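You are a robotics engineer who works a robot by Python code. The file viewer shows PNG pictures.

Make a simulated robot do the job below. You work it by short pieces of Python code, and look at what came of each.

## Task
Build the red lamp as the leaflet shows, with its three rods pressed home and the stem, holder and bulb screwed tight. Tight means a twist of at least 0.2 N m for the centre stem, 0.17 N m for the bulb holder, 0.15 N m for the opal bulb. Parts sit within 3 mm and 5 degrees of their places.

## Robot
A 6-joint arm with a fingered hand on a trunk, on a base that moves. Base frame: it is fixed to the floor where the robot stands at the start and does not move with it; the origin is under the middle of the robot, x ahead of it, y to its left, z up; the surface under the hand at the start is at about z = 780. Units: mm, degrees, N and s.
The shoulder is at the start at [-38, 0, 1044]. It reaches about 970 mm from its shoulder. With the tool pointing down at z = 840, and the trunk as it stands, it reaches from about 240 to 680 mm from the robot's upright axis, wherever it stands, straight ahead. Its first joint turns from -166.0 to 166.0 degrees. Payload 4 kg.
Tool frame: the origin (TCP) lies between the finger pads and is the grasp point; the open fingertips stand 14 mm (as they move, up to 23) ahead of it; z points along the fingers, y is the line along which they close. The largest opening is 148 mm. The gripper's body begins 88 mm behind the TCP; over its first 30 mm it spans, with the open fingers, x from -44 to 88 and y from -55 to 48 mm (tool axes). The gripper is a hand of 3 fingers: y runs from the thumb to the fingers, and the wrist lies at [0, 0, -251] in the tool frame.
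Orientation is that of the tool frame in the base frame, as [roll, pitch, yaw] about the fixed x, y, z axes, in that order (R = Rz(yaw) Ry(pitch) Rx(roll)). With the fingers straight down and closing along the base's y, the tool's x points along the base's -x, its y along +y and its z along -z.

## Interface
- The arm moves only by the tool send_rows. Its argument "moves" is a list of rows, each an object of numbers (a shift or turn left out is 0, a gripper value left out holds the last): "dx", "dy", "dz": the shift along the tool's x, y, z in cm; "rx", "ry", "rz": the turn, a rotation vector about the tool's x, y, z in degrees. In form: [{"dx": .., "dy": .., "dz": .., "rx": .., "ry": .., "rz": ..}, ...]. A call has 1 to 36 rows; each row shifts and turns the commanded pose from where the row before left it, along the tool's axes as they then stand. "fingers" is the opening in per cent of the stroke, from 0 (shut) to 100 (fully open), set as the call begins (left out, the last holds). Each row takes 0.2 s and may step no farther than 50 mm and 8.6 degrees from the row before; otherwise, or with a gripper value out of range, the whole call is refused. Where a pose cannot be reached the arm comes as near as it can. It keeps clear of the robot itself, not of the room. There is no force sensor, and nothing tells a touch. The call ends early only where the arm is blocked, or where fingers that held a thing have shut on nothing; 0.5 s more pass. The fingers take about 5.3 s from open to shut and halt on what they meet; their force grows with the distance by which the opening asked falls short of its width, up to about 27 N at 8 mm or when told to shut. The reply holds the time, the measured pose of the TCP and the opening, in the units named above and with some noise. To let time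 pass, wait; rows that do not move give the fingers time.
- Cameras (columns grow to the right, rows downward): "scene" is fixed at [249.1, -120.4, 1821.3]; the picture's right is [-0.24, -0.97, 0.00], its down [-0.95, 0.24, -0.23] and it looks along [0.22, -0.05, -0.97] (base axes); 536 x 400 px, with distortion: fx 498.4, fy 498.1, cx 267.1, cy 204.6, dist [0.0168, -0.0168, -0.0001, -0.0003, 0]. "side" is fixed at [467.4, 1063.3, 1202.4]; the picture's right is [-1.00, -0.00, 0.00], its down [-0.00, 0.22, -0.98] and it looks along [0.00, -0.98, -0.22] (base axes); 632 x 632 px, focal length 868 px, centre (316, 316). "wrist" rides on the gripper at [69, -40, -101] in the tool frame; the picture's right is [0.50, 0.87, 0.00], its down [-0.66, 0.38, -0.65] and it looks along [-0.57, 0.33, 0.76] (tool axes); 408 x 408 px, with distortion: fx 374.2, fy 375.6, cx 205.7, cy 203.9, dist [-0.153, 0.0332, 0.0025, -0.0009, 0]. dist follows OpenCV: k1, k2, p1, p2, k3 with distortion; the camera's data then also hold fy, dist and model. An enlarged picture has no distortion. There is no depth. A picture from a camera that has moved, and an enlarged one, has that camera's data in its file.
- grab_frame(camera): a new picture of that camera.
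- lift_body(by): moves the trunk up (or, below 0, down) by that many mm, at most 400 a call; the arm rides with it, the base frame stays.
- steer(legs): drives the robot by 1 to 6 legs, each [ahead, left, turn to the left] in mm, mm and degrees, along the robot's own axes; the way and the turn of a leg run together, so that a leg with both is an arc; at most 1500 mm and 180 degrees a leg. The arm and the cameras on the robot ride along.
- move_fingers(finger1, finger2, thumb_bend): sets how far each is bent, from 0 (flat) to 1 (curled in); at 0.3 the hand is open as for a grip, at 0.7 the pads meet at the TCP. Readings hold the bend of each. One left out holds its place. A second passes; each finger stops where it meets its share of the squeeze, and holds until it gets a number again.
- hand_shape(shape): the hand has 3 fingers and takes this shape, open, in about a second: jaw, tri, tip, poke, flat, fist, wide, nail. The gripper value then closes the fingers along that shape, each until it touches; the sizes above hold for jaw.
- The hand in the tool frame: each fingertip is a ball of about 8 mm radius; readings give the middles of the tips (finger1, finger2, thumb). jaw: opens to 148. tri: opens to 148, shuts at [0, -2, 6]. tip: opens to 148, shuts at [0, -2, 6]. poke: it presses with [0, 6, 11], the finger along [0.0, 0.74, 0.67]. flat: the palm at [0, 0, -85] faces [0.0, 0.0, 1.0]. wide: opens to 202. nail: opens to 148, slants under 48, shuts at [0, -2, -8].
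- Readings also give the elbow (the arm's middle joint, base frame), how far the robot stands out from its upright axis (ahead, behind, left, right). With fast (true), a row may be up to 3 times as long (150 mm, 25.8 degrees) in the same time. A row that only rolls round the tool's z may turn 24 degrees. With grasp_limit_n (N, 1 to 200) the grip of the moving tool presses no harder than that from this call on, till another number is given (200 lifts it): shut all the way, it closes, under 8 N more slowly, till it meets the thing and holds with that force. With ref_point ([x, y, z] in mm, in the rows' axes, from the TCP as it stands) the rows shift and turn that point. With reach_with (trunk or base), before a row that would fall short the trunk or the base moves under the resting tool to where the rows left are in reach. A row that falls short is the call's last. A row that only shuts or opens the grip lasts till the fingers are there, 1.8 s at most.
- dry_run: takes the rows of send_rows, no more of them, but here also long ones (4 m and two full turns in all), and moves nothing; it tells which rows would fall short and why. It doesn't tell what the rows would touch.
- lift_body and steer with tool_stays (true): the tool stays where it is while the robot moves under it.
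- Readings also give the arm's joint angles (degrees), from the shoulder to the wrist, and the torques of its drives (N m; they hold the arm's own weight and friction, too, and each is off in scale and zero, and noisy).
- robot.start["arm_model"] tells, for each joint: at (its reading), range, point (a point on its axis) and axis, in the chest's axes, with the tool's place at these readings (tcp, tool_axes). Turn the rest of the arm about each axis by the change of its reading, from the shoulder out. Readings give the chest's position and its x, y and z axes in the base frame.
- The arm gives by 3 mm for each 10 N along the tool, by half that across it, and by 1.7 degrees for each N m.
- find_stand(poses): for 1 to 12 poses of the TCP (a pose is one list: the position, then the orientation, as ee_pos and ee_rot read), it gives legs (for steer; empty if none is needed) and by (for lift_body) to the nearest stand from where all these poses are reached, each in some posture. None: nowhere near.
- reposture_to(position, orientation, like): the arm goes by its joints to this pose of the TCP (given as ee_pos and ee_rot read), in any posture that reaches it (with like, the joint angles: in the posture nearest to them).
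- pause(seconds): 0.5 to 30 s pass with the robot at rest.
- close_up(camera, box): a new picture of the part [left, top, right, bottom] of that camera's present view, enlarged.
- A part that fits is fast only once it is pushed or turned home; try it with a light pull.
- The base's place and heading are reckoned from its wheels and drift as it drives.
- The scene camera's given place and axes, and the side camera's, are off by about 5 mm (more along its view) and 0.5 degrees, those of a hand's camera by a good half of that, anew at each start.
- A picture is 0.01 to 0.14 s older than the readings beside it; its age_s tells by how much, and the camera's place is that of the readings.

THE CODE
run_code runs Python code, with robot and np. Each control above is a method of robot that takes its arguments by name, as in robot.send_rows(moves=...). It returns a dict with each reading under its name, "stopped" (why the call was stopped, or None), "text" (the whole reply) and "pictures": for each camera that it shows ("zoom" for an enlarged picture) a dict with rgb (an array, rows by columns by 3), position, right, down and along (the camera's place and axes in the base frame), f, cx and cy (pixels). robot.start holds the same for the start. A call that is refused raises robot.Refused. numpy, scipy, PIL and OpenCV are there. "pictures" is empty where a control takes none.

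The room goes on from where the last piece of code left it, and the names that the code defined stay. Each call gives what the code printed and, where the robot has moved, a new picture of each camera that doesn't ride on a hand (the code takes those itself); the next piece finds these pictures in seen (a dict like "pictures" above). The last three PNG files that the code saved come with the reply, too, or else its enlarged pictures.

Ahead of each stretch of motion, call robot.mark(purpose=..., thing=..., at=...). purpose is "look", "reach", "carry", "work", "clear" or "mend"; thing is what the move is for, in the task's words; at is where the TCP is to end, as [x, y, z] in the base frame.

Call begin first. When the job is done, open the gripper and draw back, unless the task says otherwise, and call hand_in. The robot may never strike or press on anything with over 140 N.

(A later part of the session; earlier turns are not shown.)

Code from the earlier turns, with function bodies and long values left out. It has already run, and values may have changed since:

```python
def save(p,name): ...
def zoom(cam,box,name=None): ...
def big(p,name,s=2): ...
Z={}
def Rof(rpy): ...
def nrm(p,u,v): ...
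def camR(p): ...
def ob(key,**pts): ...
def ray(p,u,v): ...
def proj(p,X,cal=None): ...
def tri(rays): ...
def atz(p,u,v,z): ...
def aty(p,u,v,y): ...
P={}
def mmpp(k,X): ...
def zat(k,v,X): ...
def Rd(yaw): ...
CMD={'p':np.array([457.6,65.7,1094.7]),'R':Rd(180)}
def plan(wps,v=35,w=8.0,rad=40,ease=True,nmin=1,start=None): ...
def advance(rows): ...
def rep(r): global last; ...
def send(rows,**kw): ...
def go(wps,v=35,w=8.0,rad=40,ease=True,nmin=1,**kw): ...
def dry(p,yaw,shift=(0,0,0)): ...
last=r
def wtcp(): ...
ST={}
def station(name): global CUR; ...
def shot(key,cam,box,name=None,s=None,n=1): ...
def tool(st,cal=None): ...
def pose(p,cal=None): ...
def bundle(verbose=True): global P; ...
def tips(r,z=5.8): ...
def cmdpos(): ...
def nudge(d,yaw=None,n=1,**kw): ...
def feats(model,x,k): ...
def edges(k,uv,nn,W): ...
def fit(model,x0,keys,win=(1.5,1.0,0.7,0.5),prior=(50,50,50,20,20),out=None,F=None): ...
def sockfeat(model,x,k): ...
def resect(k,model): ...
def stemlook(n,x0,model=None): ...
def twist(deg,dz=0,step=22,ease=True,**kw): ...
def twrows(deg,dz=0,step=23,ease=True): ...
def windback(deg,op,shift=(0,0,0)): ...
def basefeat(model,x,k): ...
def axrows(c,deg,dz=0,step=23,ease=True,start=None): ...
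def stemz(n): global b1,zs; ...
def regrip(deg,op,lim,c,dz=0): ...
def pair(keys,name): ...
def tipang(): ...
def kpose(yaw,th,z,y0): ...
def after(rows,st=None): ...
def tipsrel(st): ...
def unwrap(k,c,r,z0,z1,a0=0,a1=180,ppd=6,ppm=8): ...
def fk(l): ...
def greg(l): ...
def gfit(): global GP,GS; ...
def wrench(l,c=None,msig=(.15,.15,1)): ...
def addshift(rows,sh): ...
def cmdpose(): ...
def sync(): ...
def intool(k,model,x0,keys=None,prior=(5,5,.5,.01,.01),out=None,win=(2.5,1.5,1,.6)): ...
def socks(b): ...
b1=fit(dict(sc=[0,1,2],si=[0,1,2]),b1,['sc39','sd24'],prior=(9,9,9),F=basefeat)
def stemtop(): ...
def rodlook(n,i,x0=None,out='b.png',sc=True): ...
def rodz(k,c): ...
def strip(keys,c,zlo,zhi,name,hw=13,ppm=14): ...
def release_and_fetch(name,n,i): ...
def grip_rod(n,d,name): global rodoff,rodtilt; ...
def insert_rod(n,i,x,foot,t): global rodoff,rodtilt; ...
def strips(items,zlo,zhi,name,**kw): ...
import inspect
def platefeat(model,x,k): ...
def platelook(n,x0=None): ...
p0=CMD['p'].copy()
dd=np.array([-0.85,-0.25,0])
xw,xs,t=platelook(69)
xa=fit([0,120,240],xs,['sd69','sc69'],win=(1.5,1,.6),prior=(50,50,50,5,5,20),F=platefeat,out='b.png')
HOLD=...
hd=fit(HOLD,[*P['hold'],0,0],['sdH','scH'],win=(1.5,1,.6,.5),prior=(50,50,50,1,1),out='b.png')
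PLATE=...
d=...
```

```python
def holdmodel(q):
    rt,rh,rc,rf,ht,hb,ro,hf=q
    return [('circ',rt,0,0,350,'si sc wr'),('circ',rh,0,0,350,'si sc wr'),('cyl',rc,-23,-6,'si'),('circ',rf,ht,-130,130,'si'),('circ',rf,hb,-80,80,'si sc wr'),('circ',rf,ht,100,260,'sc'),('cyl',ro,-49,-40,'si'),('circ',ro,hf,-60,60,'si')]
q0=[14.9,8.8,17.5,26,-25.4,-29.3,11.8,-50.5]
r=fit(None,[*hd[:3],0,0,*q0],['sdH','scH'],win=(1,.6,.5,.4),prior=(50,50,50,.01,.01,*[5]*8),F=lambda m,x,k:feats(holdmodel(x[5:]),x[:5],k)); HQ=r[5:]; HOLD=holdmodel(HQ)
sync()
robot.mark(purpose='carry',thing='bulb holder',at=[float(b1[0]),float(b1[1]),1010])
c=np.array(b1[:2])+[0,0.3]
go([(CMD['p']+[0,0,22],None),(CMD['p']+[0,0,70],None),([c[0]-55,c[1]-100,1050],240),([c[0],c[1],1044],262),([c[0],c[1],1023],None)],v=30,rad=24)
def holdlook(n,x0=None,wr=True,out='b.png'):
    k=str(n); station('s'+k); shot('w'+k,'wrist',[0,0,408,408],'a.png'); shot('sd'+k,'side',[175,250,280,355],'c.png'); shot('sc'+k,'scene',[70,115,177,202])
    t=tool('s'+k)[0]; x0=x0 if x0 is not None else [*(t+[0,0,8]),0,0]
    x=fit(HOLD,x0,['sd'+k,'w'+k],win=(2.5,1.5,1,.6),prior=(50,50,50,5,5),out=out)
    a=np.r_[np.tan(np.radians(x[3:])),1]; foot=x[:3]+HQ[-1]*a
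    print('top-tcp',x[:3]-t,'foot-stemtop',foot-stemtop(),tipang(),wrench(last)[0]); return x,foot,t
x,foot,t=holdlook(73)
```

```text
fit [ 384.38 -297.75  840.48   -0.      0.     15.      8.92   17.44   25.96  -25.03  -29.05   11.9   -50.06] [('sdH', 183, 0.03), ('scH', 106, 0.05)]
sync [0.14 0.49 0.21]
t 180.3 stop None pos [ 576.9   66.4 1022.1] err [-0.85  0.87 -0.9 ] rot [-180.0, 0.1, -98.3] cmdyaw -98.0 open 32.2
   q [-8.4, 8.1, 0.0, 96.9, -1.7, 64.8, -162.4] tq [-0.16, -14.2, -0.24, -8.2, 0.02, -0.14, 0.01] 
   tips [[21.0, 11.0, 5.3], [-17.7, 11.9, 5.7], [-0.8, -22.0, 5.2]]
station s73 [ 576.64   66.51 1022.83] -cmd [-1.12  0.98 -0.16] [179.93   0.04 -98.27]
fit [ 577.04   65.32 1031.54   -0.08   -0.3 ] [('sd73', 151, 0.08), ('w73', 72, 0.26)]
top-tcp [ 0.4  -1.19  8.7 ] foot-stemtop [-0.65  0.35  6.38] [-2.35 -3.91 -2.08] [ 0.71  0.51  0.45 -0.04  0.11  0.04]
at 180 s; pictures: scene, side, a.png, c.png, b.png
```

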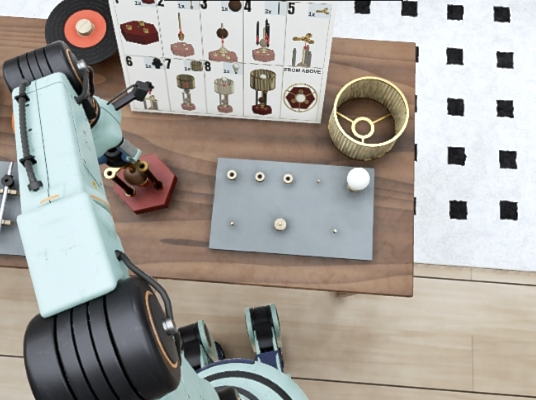

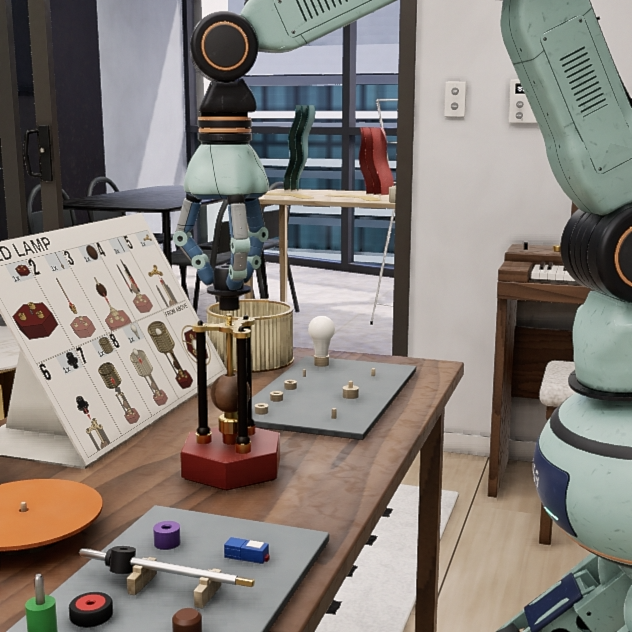

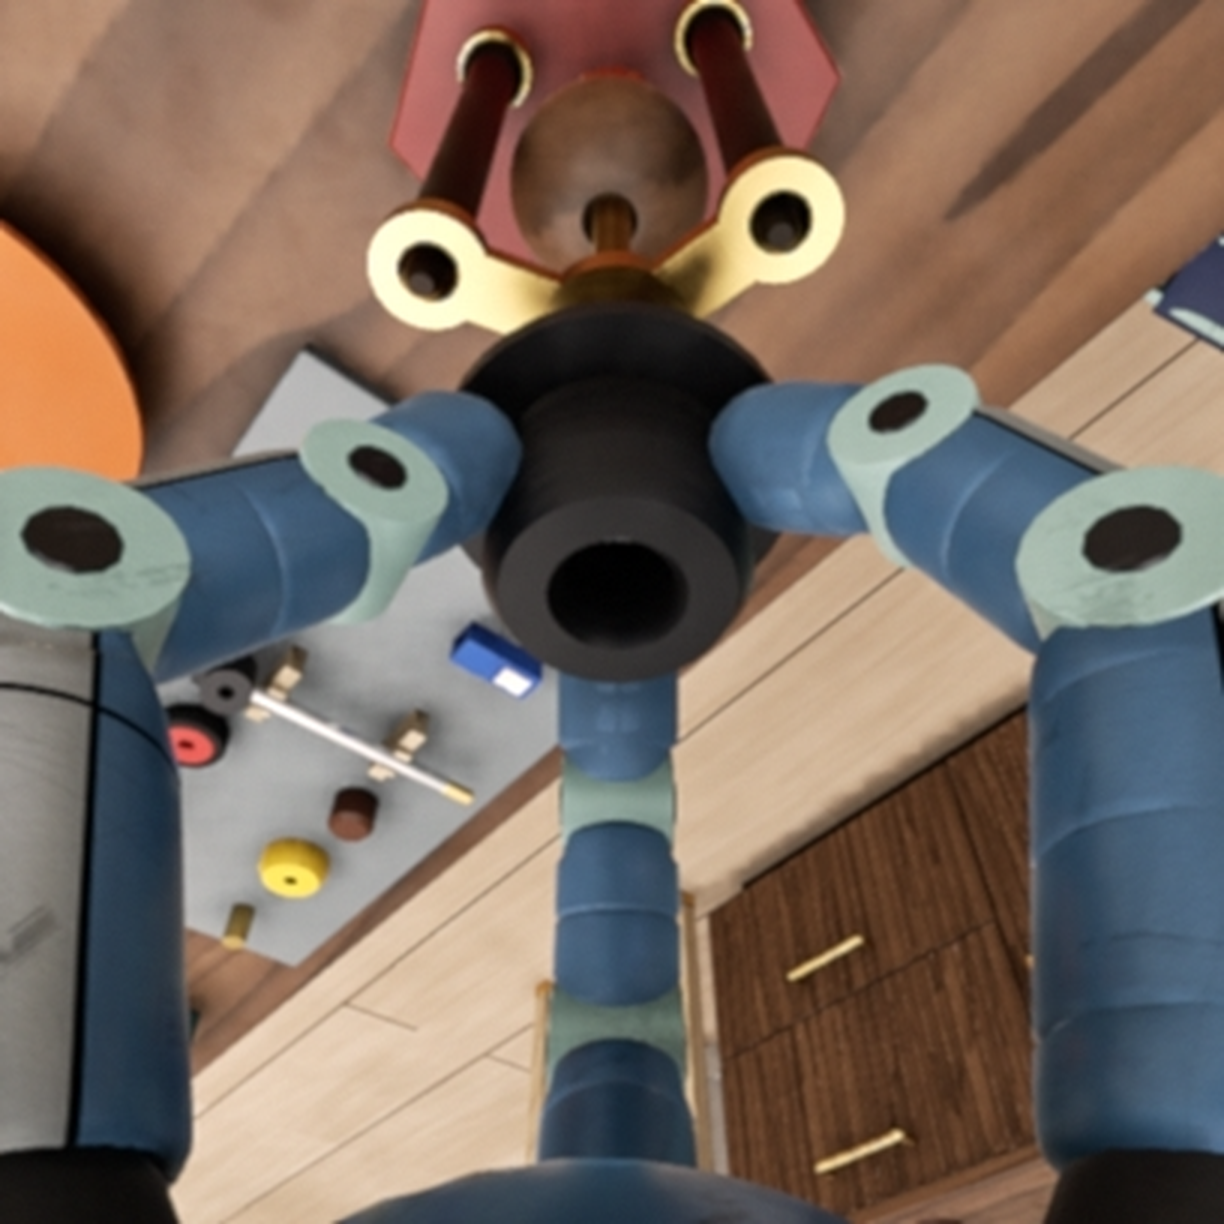

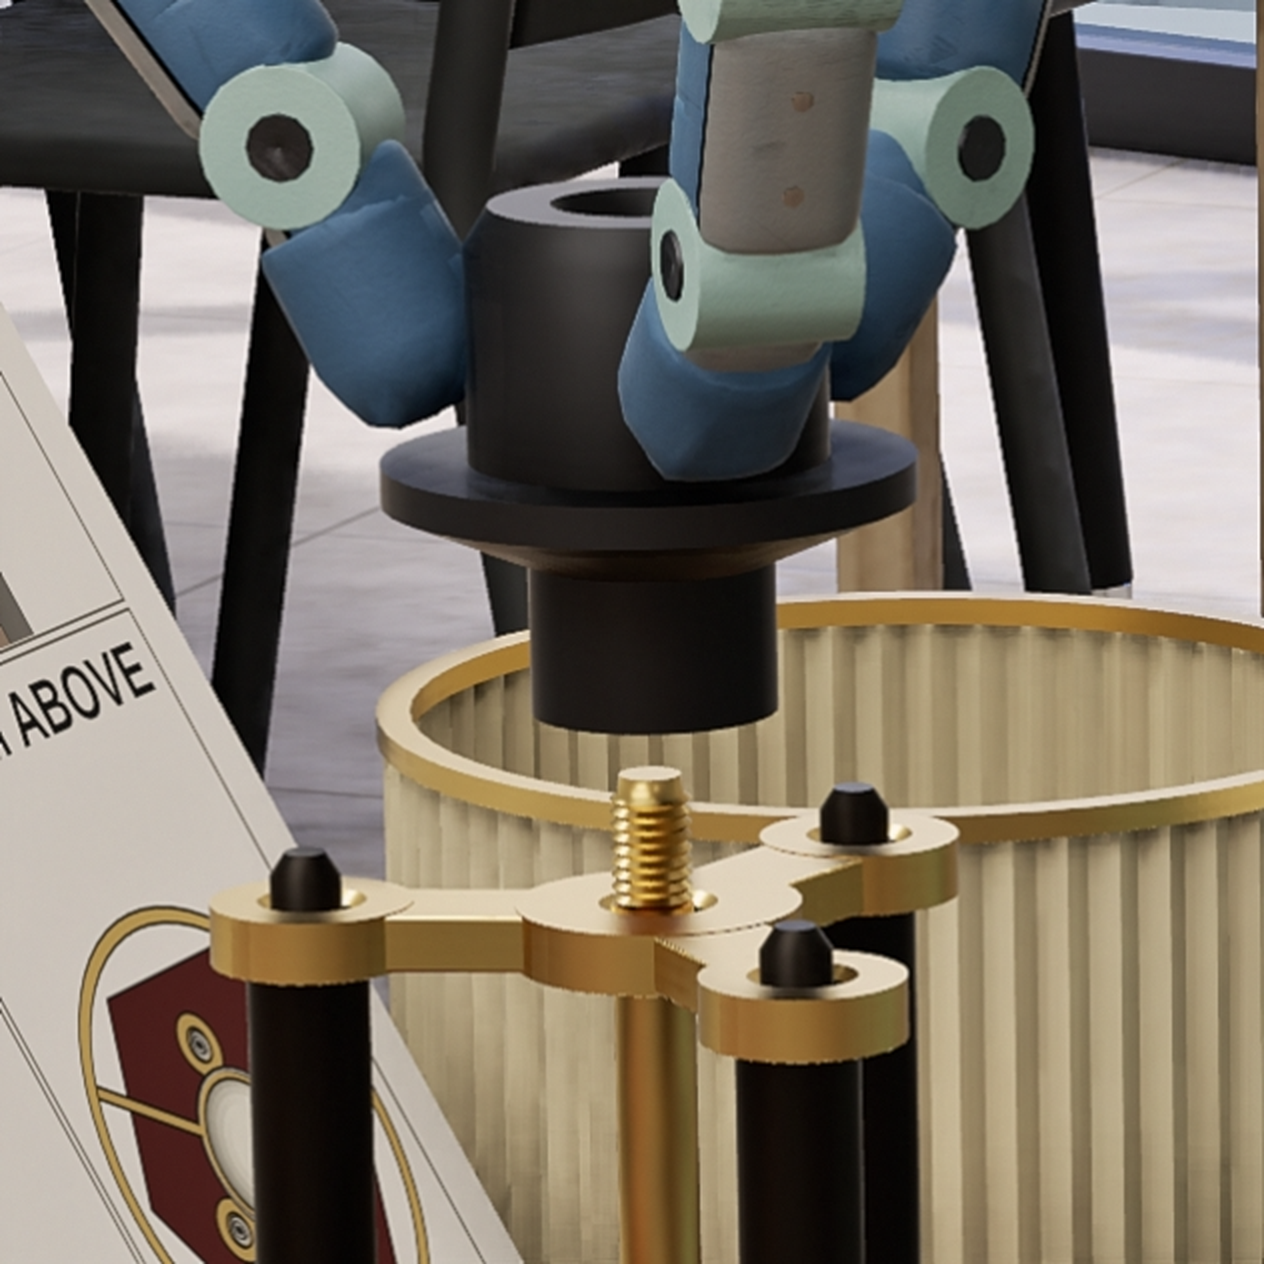

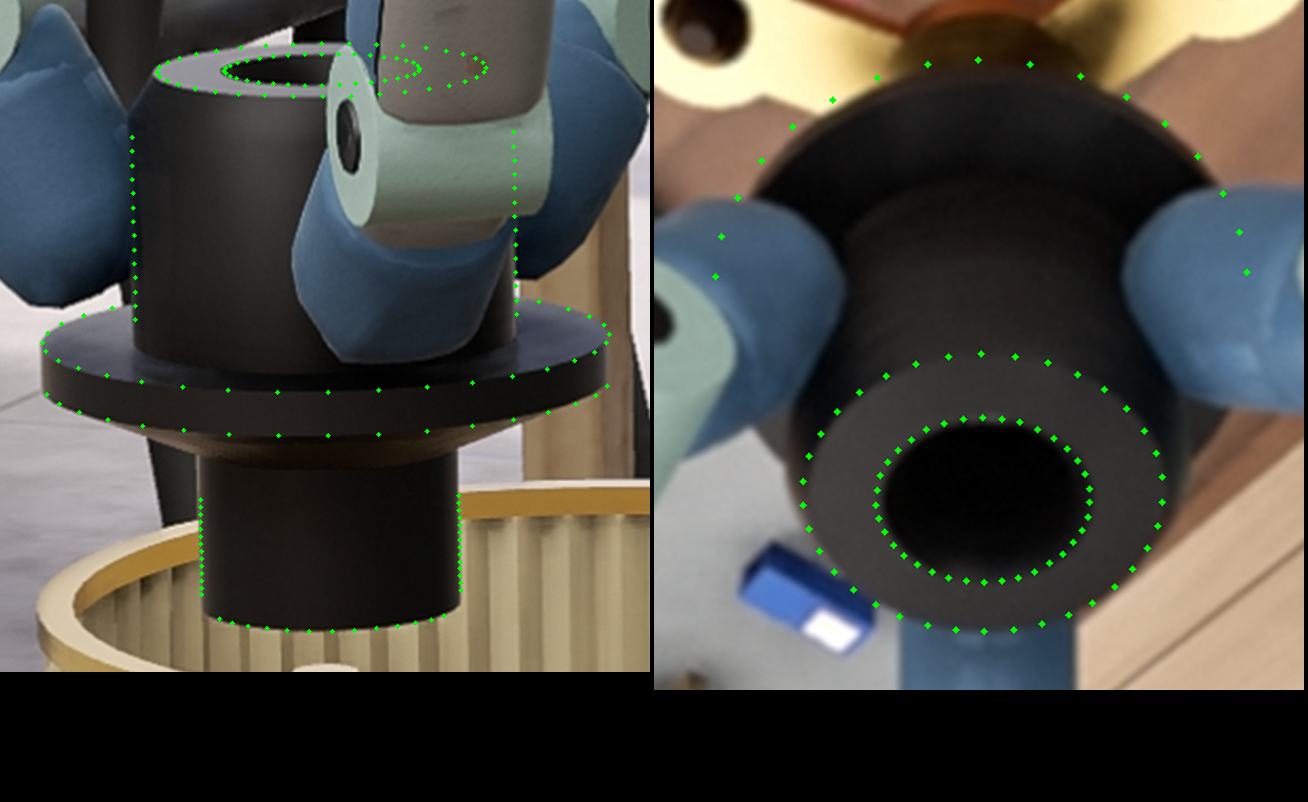

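```python
def presect(k):
    o,_=pose(Z[k]); az=np.degrees(np.arctan2(o[1]-PLATE[1],o[0]-PLATE[0])); arms=[a for a in(0,120,240) if abs((a-az+180)%360-180)<100]
    xx=fit(arms,PLATE,[k],win=(2,1.5,1,.6),prior=(5,5,1,.01,.01,.3),F=platefeat); ST[Z[k]['st']]['c'][:3]-=xx[:3]-PLATE[:3]; print('tcp',tool(Z[k]['st'])[0],'cmd',CMD['p'])
def holdlook(n,x0=None,out='b.png',new=True):
    k=str(n)
    if new: station('s'+k); shot('w'+k,'wrist',[0,0,408,408],'a.png'); shot('sd'+k,'side',[175,250,280,355],'c.png')
    presect('w'+k)
    t=tool('s'+k)[0]; x0=x0 if x0 is not None else [*(t+[0,0,8.3]),0,0]
    x=fit(HOLD,x0,['sd'+k,'w'+k],win=(2.5,1.5,1,.6),prior=(50,50,50,5,5),out=out)
    a=np.r_[np.tan(np.radians(x[3:])),1]; foot=x[:3]+HQ[-1]*a
    print('top-tcp',x[:3]-t,'foot-stemtop',foot-stemtop(),'gap',round(foot[2]-PLATE[2],2),tipang(),wrench(last,msig=(.03,.03,1))[0]); return x,foot,t
x,foot,t=holdlook(73,x,new=False)
sync(); dd=stemtop()-foot; dd[:2]+=0.4*(t-CMD['p'])[:2]; print(dd)
if np.hypot(*dd[:2])<2:
    p0=CMD['p']+dd
    go([(p0+[0,0,1.5],None),(p0+[0,0,-10],None)],v=3.2,rad=1.5,ease=False)
    x,foot,t=holdlook(74)
```

```text
fit [576.41  65.61 961.22   0.06   0.11  -0.2 ] [('w73', 81, 0.11)]
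tcp [ 577.53   65.66 1023.57] cmd [ 577.75   65.53 1023.  ]
fit [ 577.34   65.04 1031.48    0.21   -0.3 ] [('sd73', 153, 0.04), ('w73', 74, 0.13)]
top-tcp [-0.19 -0.62  7.91] foot-stemtop [-0.6   0.08  6.32] gap 19.46 [-2.35 -3.91 -2.08] [ 0.33  0.39  0.34 -0.    0.01  0.04]
sync [-0.01 -0.01  0.2 ]
[ 0.52 -0.02 -6.32]
t 182.0 stop None pos [ 578.1   67.4 1009.2] err [-0.16  1.91  2.32] rot [180.0, 0.0, -97.7] cmdyaw -98.0 open 31.2
   q [-8.4, 9.0, 0.0, 98.2, -1.7, 62.6, -162.9] tq [0.14, -12.97, 0.08, -6.78, -0.04, 0.09, 0.06] 
   tips [[21.0, 11.5, 6.1], [-18.7, 11.3, 6.4], [-0.8, -22.0, 5.2]]
station s74 [ 577.62   67.07 1008.71] -cmd [-0.64  1.57  1.83] [179.96  -0.06 -97.77]
fit [576.64  66.03 961.98   0.06   0.11  -0.2 ] [('w74', 81, 0.12)]
tcp [ 578.28   65.8  1008.69] cmd [ 578.26   65.49 1006.88]
fit [ 577.72   65.46 1016.41   -0.07    0.16] [('sd74', 152, 0.03), ('w74', 74, 0.1)]
top-tcp [-0.55 -0.34  7.72] foot-stemtop [ 0.03  0.09 -8.75] gap 4.39 [-1.29 -1.14 -2.08] [-0.54 -0.14 -2.59 -0.    0.   -0.01]
at 182 s; pictures: scene, side, a.png, c.png, b.png
```

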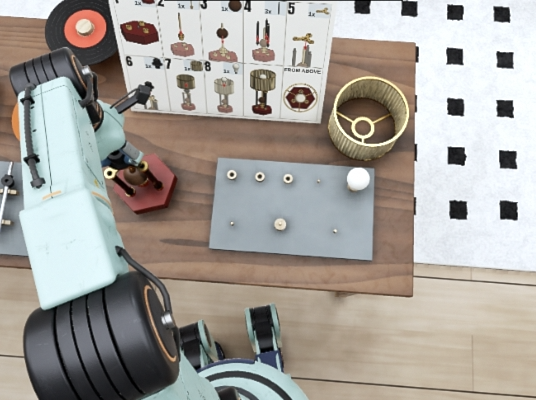

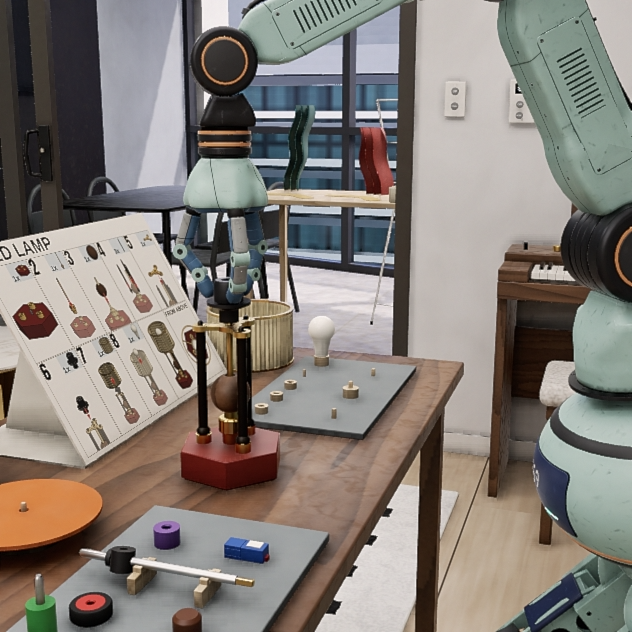

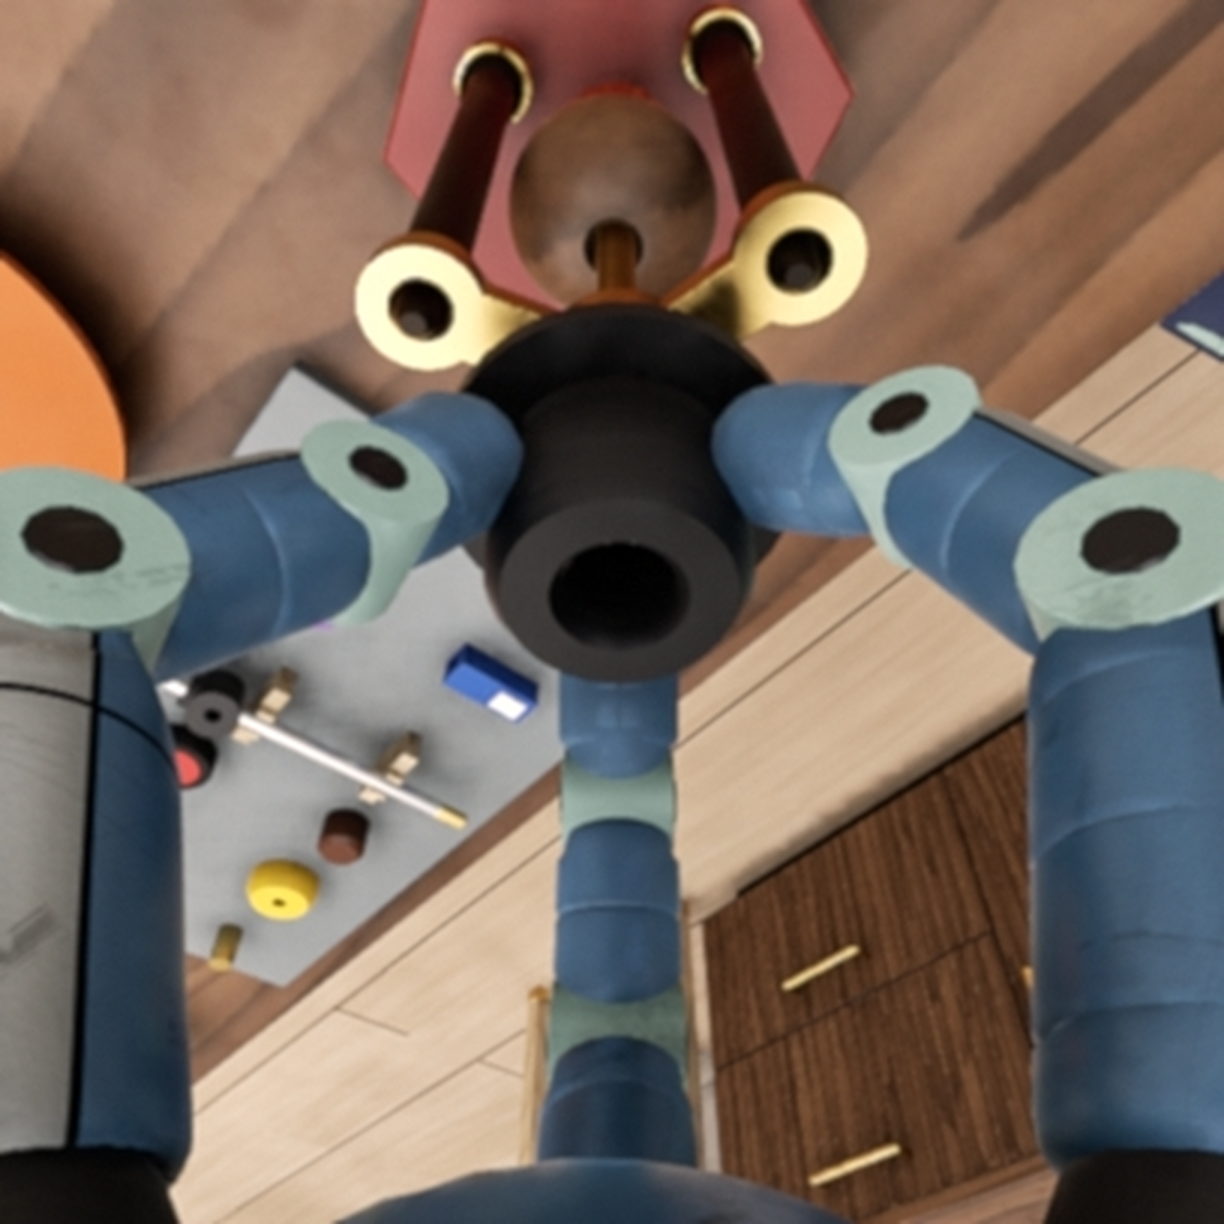

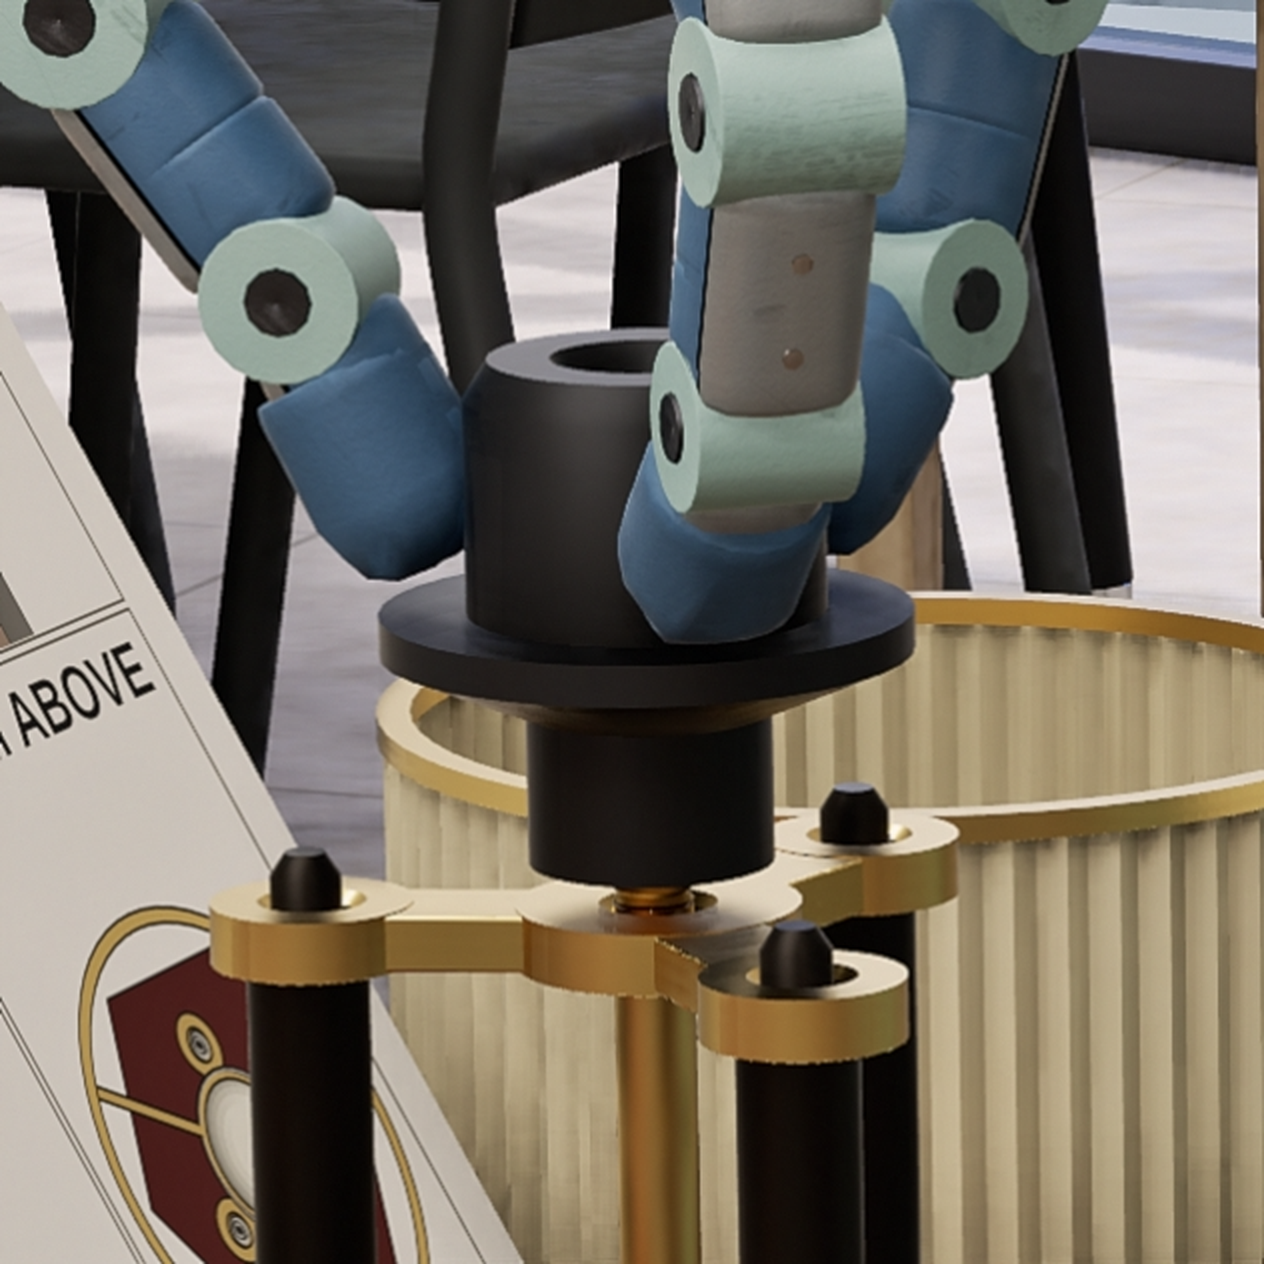

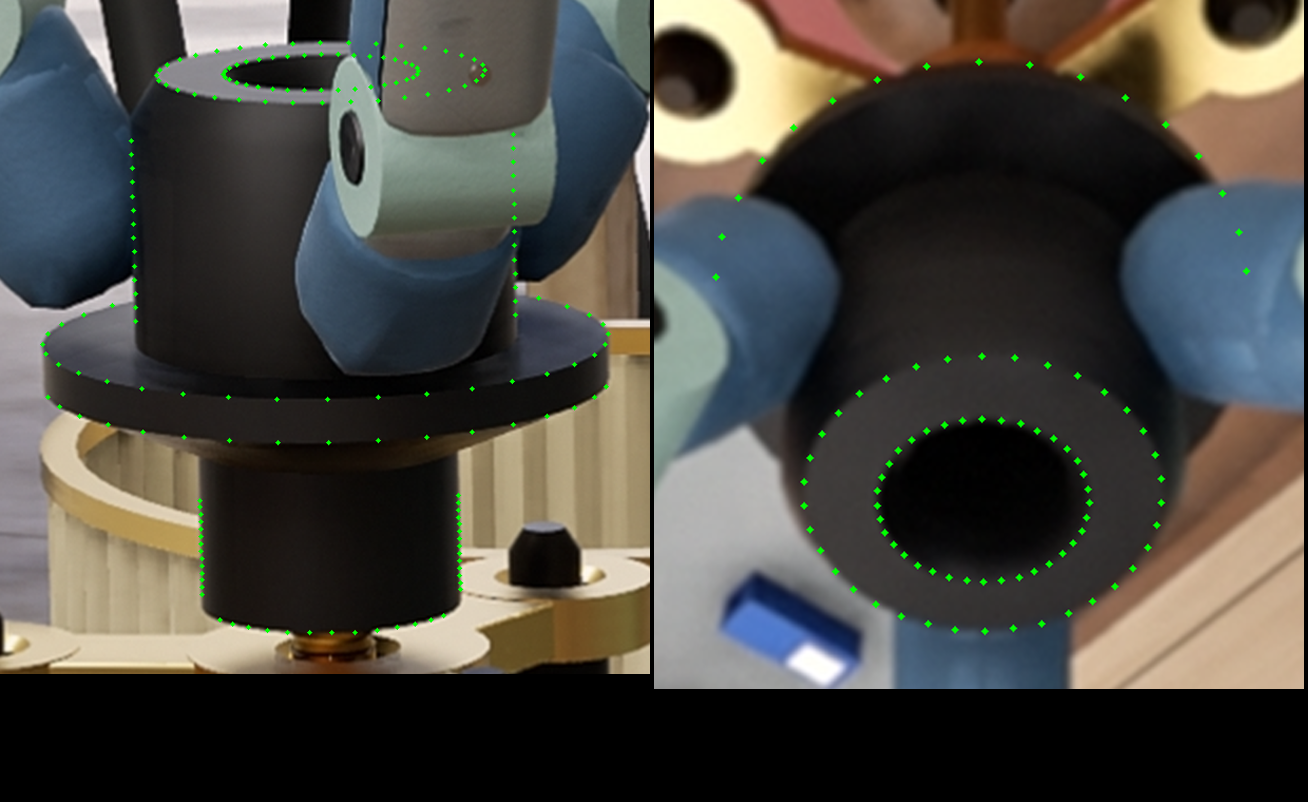

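```python
AX=np.array([577.77,65.25])
sync(); robot.mark(purpose='work',thing='bulb holder',at=[float(AX[0]),float(AX[1]),1004])
send(axrows(AX,325,0.9))
x,foot,t=holdlook(75,[*AX,x[2]-.9,0,0])
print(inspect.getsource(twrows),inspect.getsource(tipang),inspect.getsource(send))
```

```text
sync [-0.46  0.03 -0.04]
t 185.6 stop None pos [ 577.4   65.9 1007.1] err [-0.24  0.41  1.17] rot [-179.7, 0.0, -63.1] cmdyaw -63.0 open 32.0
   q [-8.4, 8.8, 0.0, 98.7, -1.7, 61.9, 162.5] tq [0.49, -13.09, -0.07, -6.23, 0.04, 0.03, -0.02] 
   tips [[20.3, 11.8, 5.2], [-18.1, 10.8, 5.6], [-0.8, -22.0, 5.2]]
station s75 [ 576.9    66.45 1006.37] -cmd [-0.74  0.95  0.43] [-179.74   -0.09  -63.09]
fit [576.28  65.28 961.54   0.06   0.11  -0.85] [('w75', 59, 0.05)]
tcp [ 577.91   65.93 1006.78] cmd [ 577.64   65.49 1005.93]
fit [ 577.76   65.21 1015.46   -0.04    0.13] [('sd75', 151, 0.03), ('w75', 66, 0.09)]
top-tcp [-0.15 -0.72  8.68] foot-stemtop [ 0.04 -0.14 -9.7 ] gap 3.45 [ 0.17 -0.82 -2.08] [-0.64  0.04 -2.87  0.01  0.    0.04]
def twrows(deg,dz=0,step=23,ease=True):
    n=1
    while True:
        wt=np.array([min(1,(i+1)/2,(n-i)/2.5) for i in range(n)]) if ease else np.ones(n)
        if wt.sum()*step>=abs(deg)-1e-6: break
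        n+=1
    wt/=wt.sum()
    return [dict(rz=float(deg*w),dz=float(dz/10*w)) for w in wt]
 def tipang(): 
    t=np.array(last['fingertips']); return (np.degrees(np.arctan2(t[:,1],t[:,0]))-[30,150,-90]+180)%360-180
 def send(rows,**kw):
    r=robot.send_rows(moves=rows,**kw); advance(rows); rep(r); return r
at 186 s; pictures: scene, side, a.png, c.png, b.png
```

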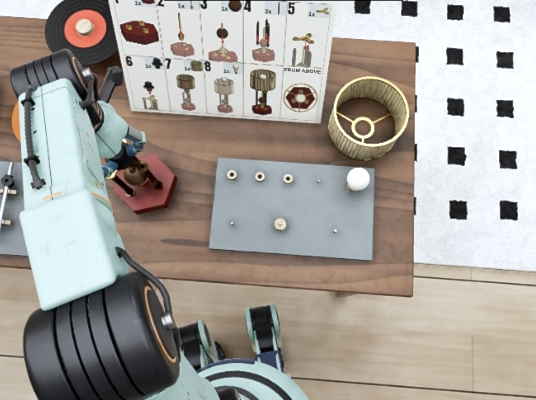

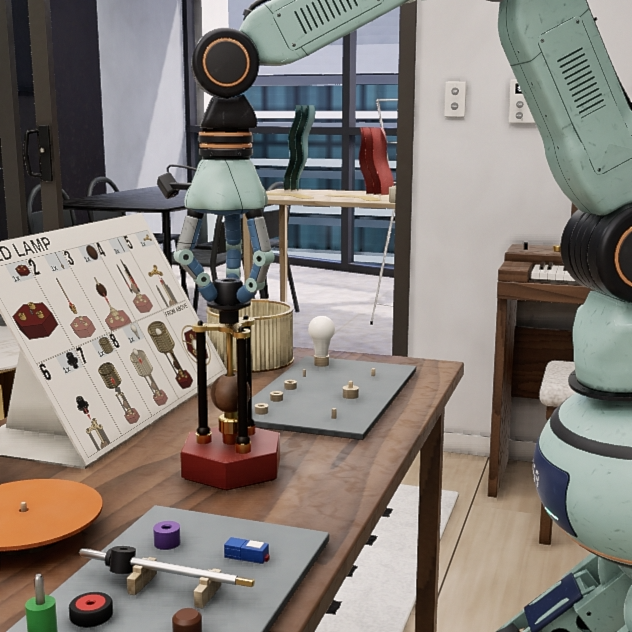

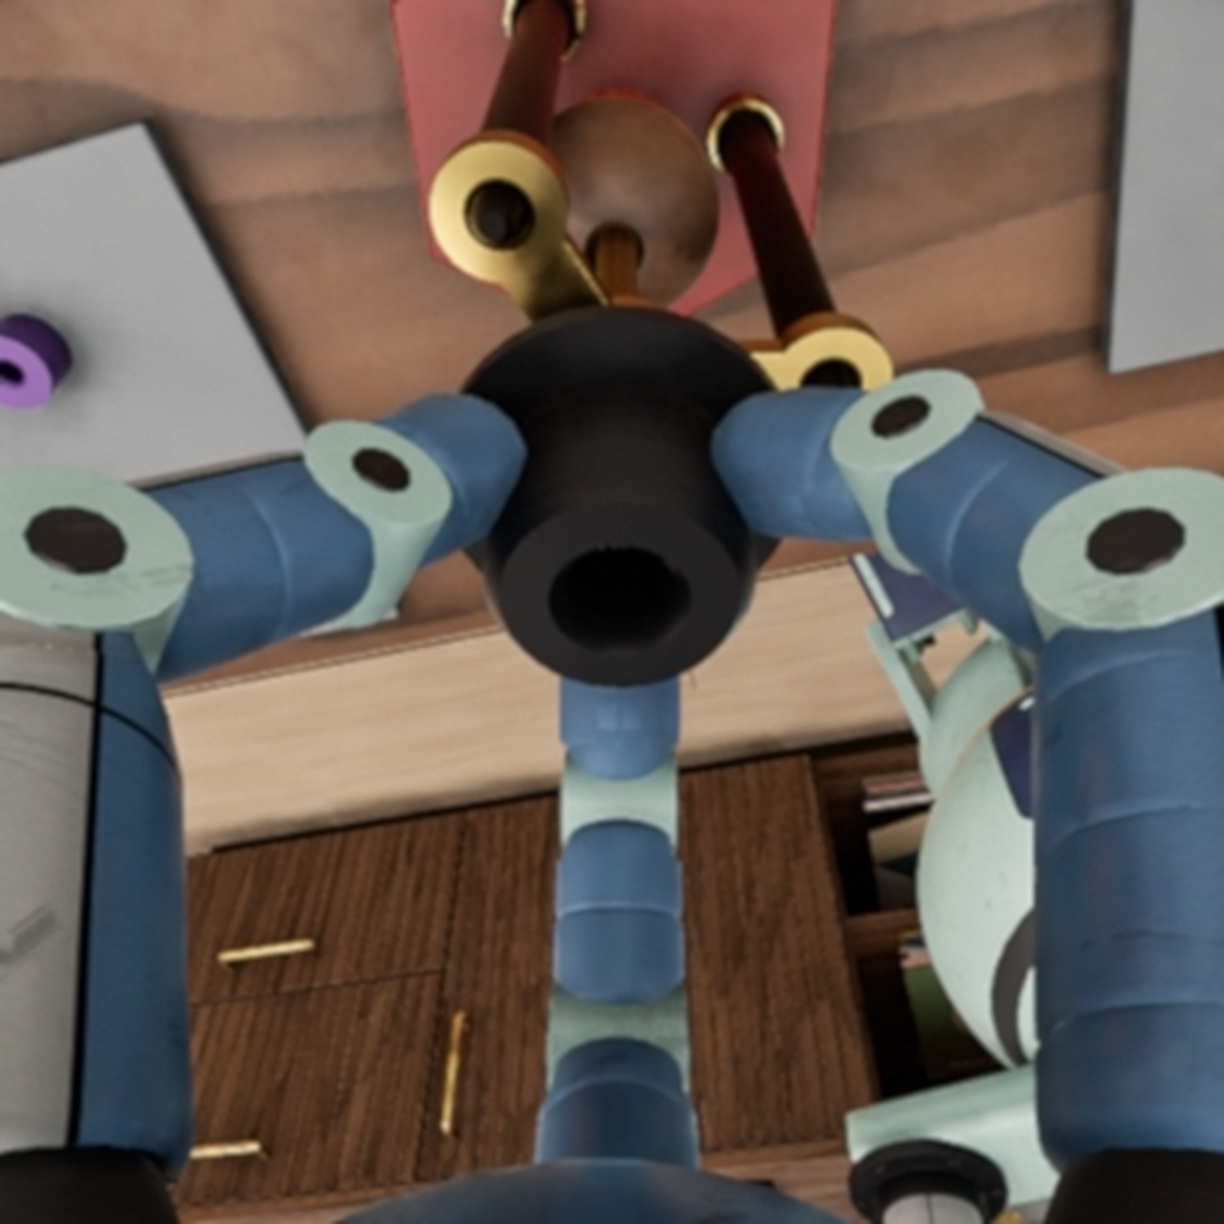

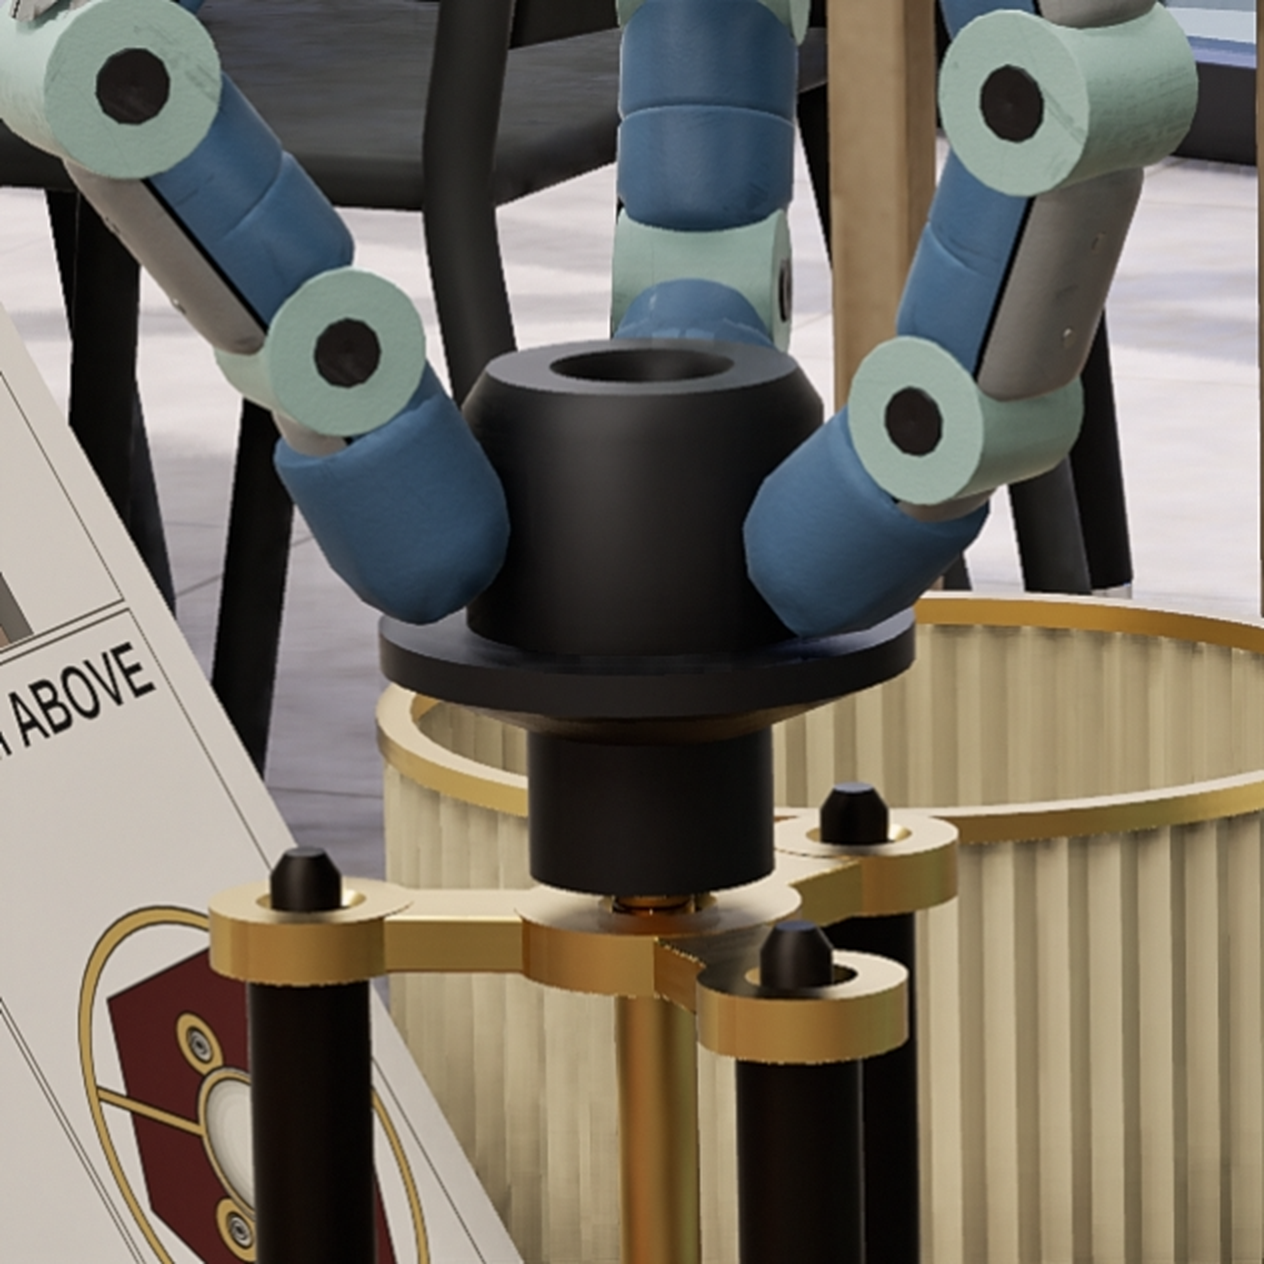

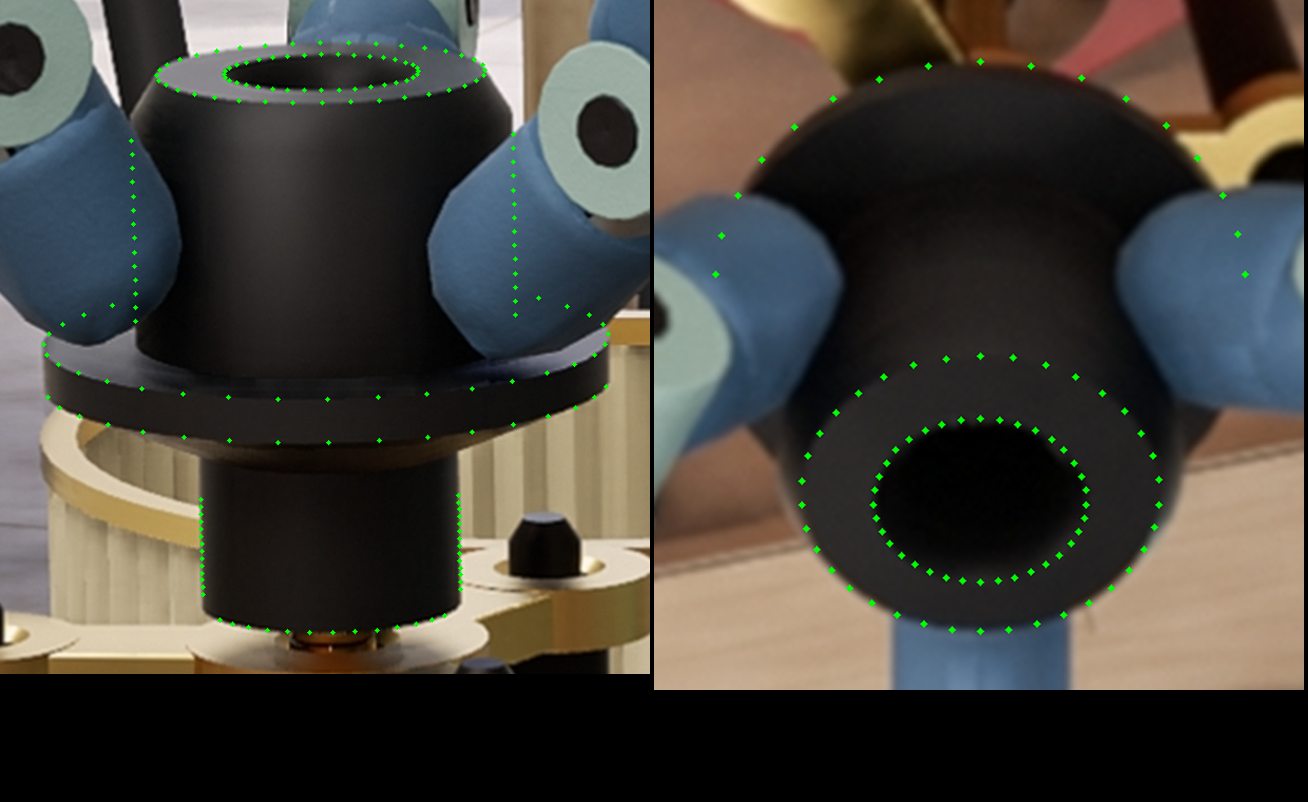

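```python
def stroke(n,x,deg=325,lim=10,back=325):
    sync(); regrip(back,31,lim,AX,dz=x[2]-7.8-CMD['p'][2]); sync()
    F=wrench(last,msig=(.03,.03,1))[0]; print('grip',tipang(),F)
    if np.hypot(*F[:2])>5 or last['opening']>37: print('CHECK GRIP'); return None
    send(axrows(AX,deg,deg/360))
    return holdlook(n,[*AX,x[2]-deg/360,0,0])
for n in (76,77,78):
    r=stroke(n,x)
    if r is None: break
    z0=x[2]; x,foot,t=r
    if abs(z0-x[2]-.9)>.25 or abs(tipang()).max()>8: break
```

```text
sync [ 0.26 -0.32 -0.73]
Traceback (most recent call last):
  File "code85", line 2, in stroke
    sync(); regrip(back,31,lim,AX,dz=x[2]-7.8-CMD['p'][2]); sync()
            ~~~~~~^^^^^^^^^^^^^^^^^^^^^^^^^^^^^^^^^^^^^^^^
  File "code31", line 4, in regrip
    windback(deg,op,sh); return send([{'dx':0}],fingers=0,grasp_limit_n=lim)
    ~~~~~~~~^^^^^^^^^^^
  File "code26", line 14, in windback
    return send([{'dx':0}]+rows,fingers=op)
  File "code9", line 45, in send
    r=robot.send_rows(moves=rows,**kw); advance(rows); rep(r); return r
Refused: row 2 steps farther than a row can; nothing moved
at 186 s; pictures: scene, side
```

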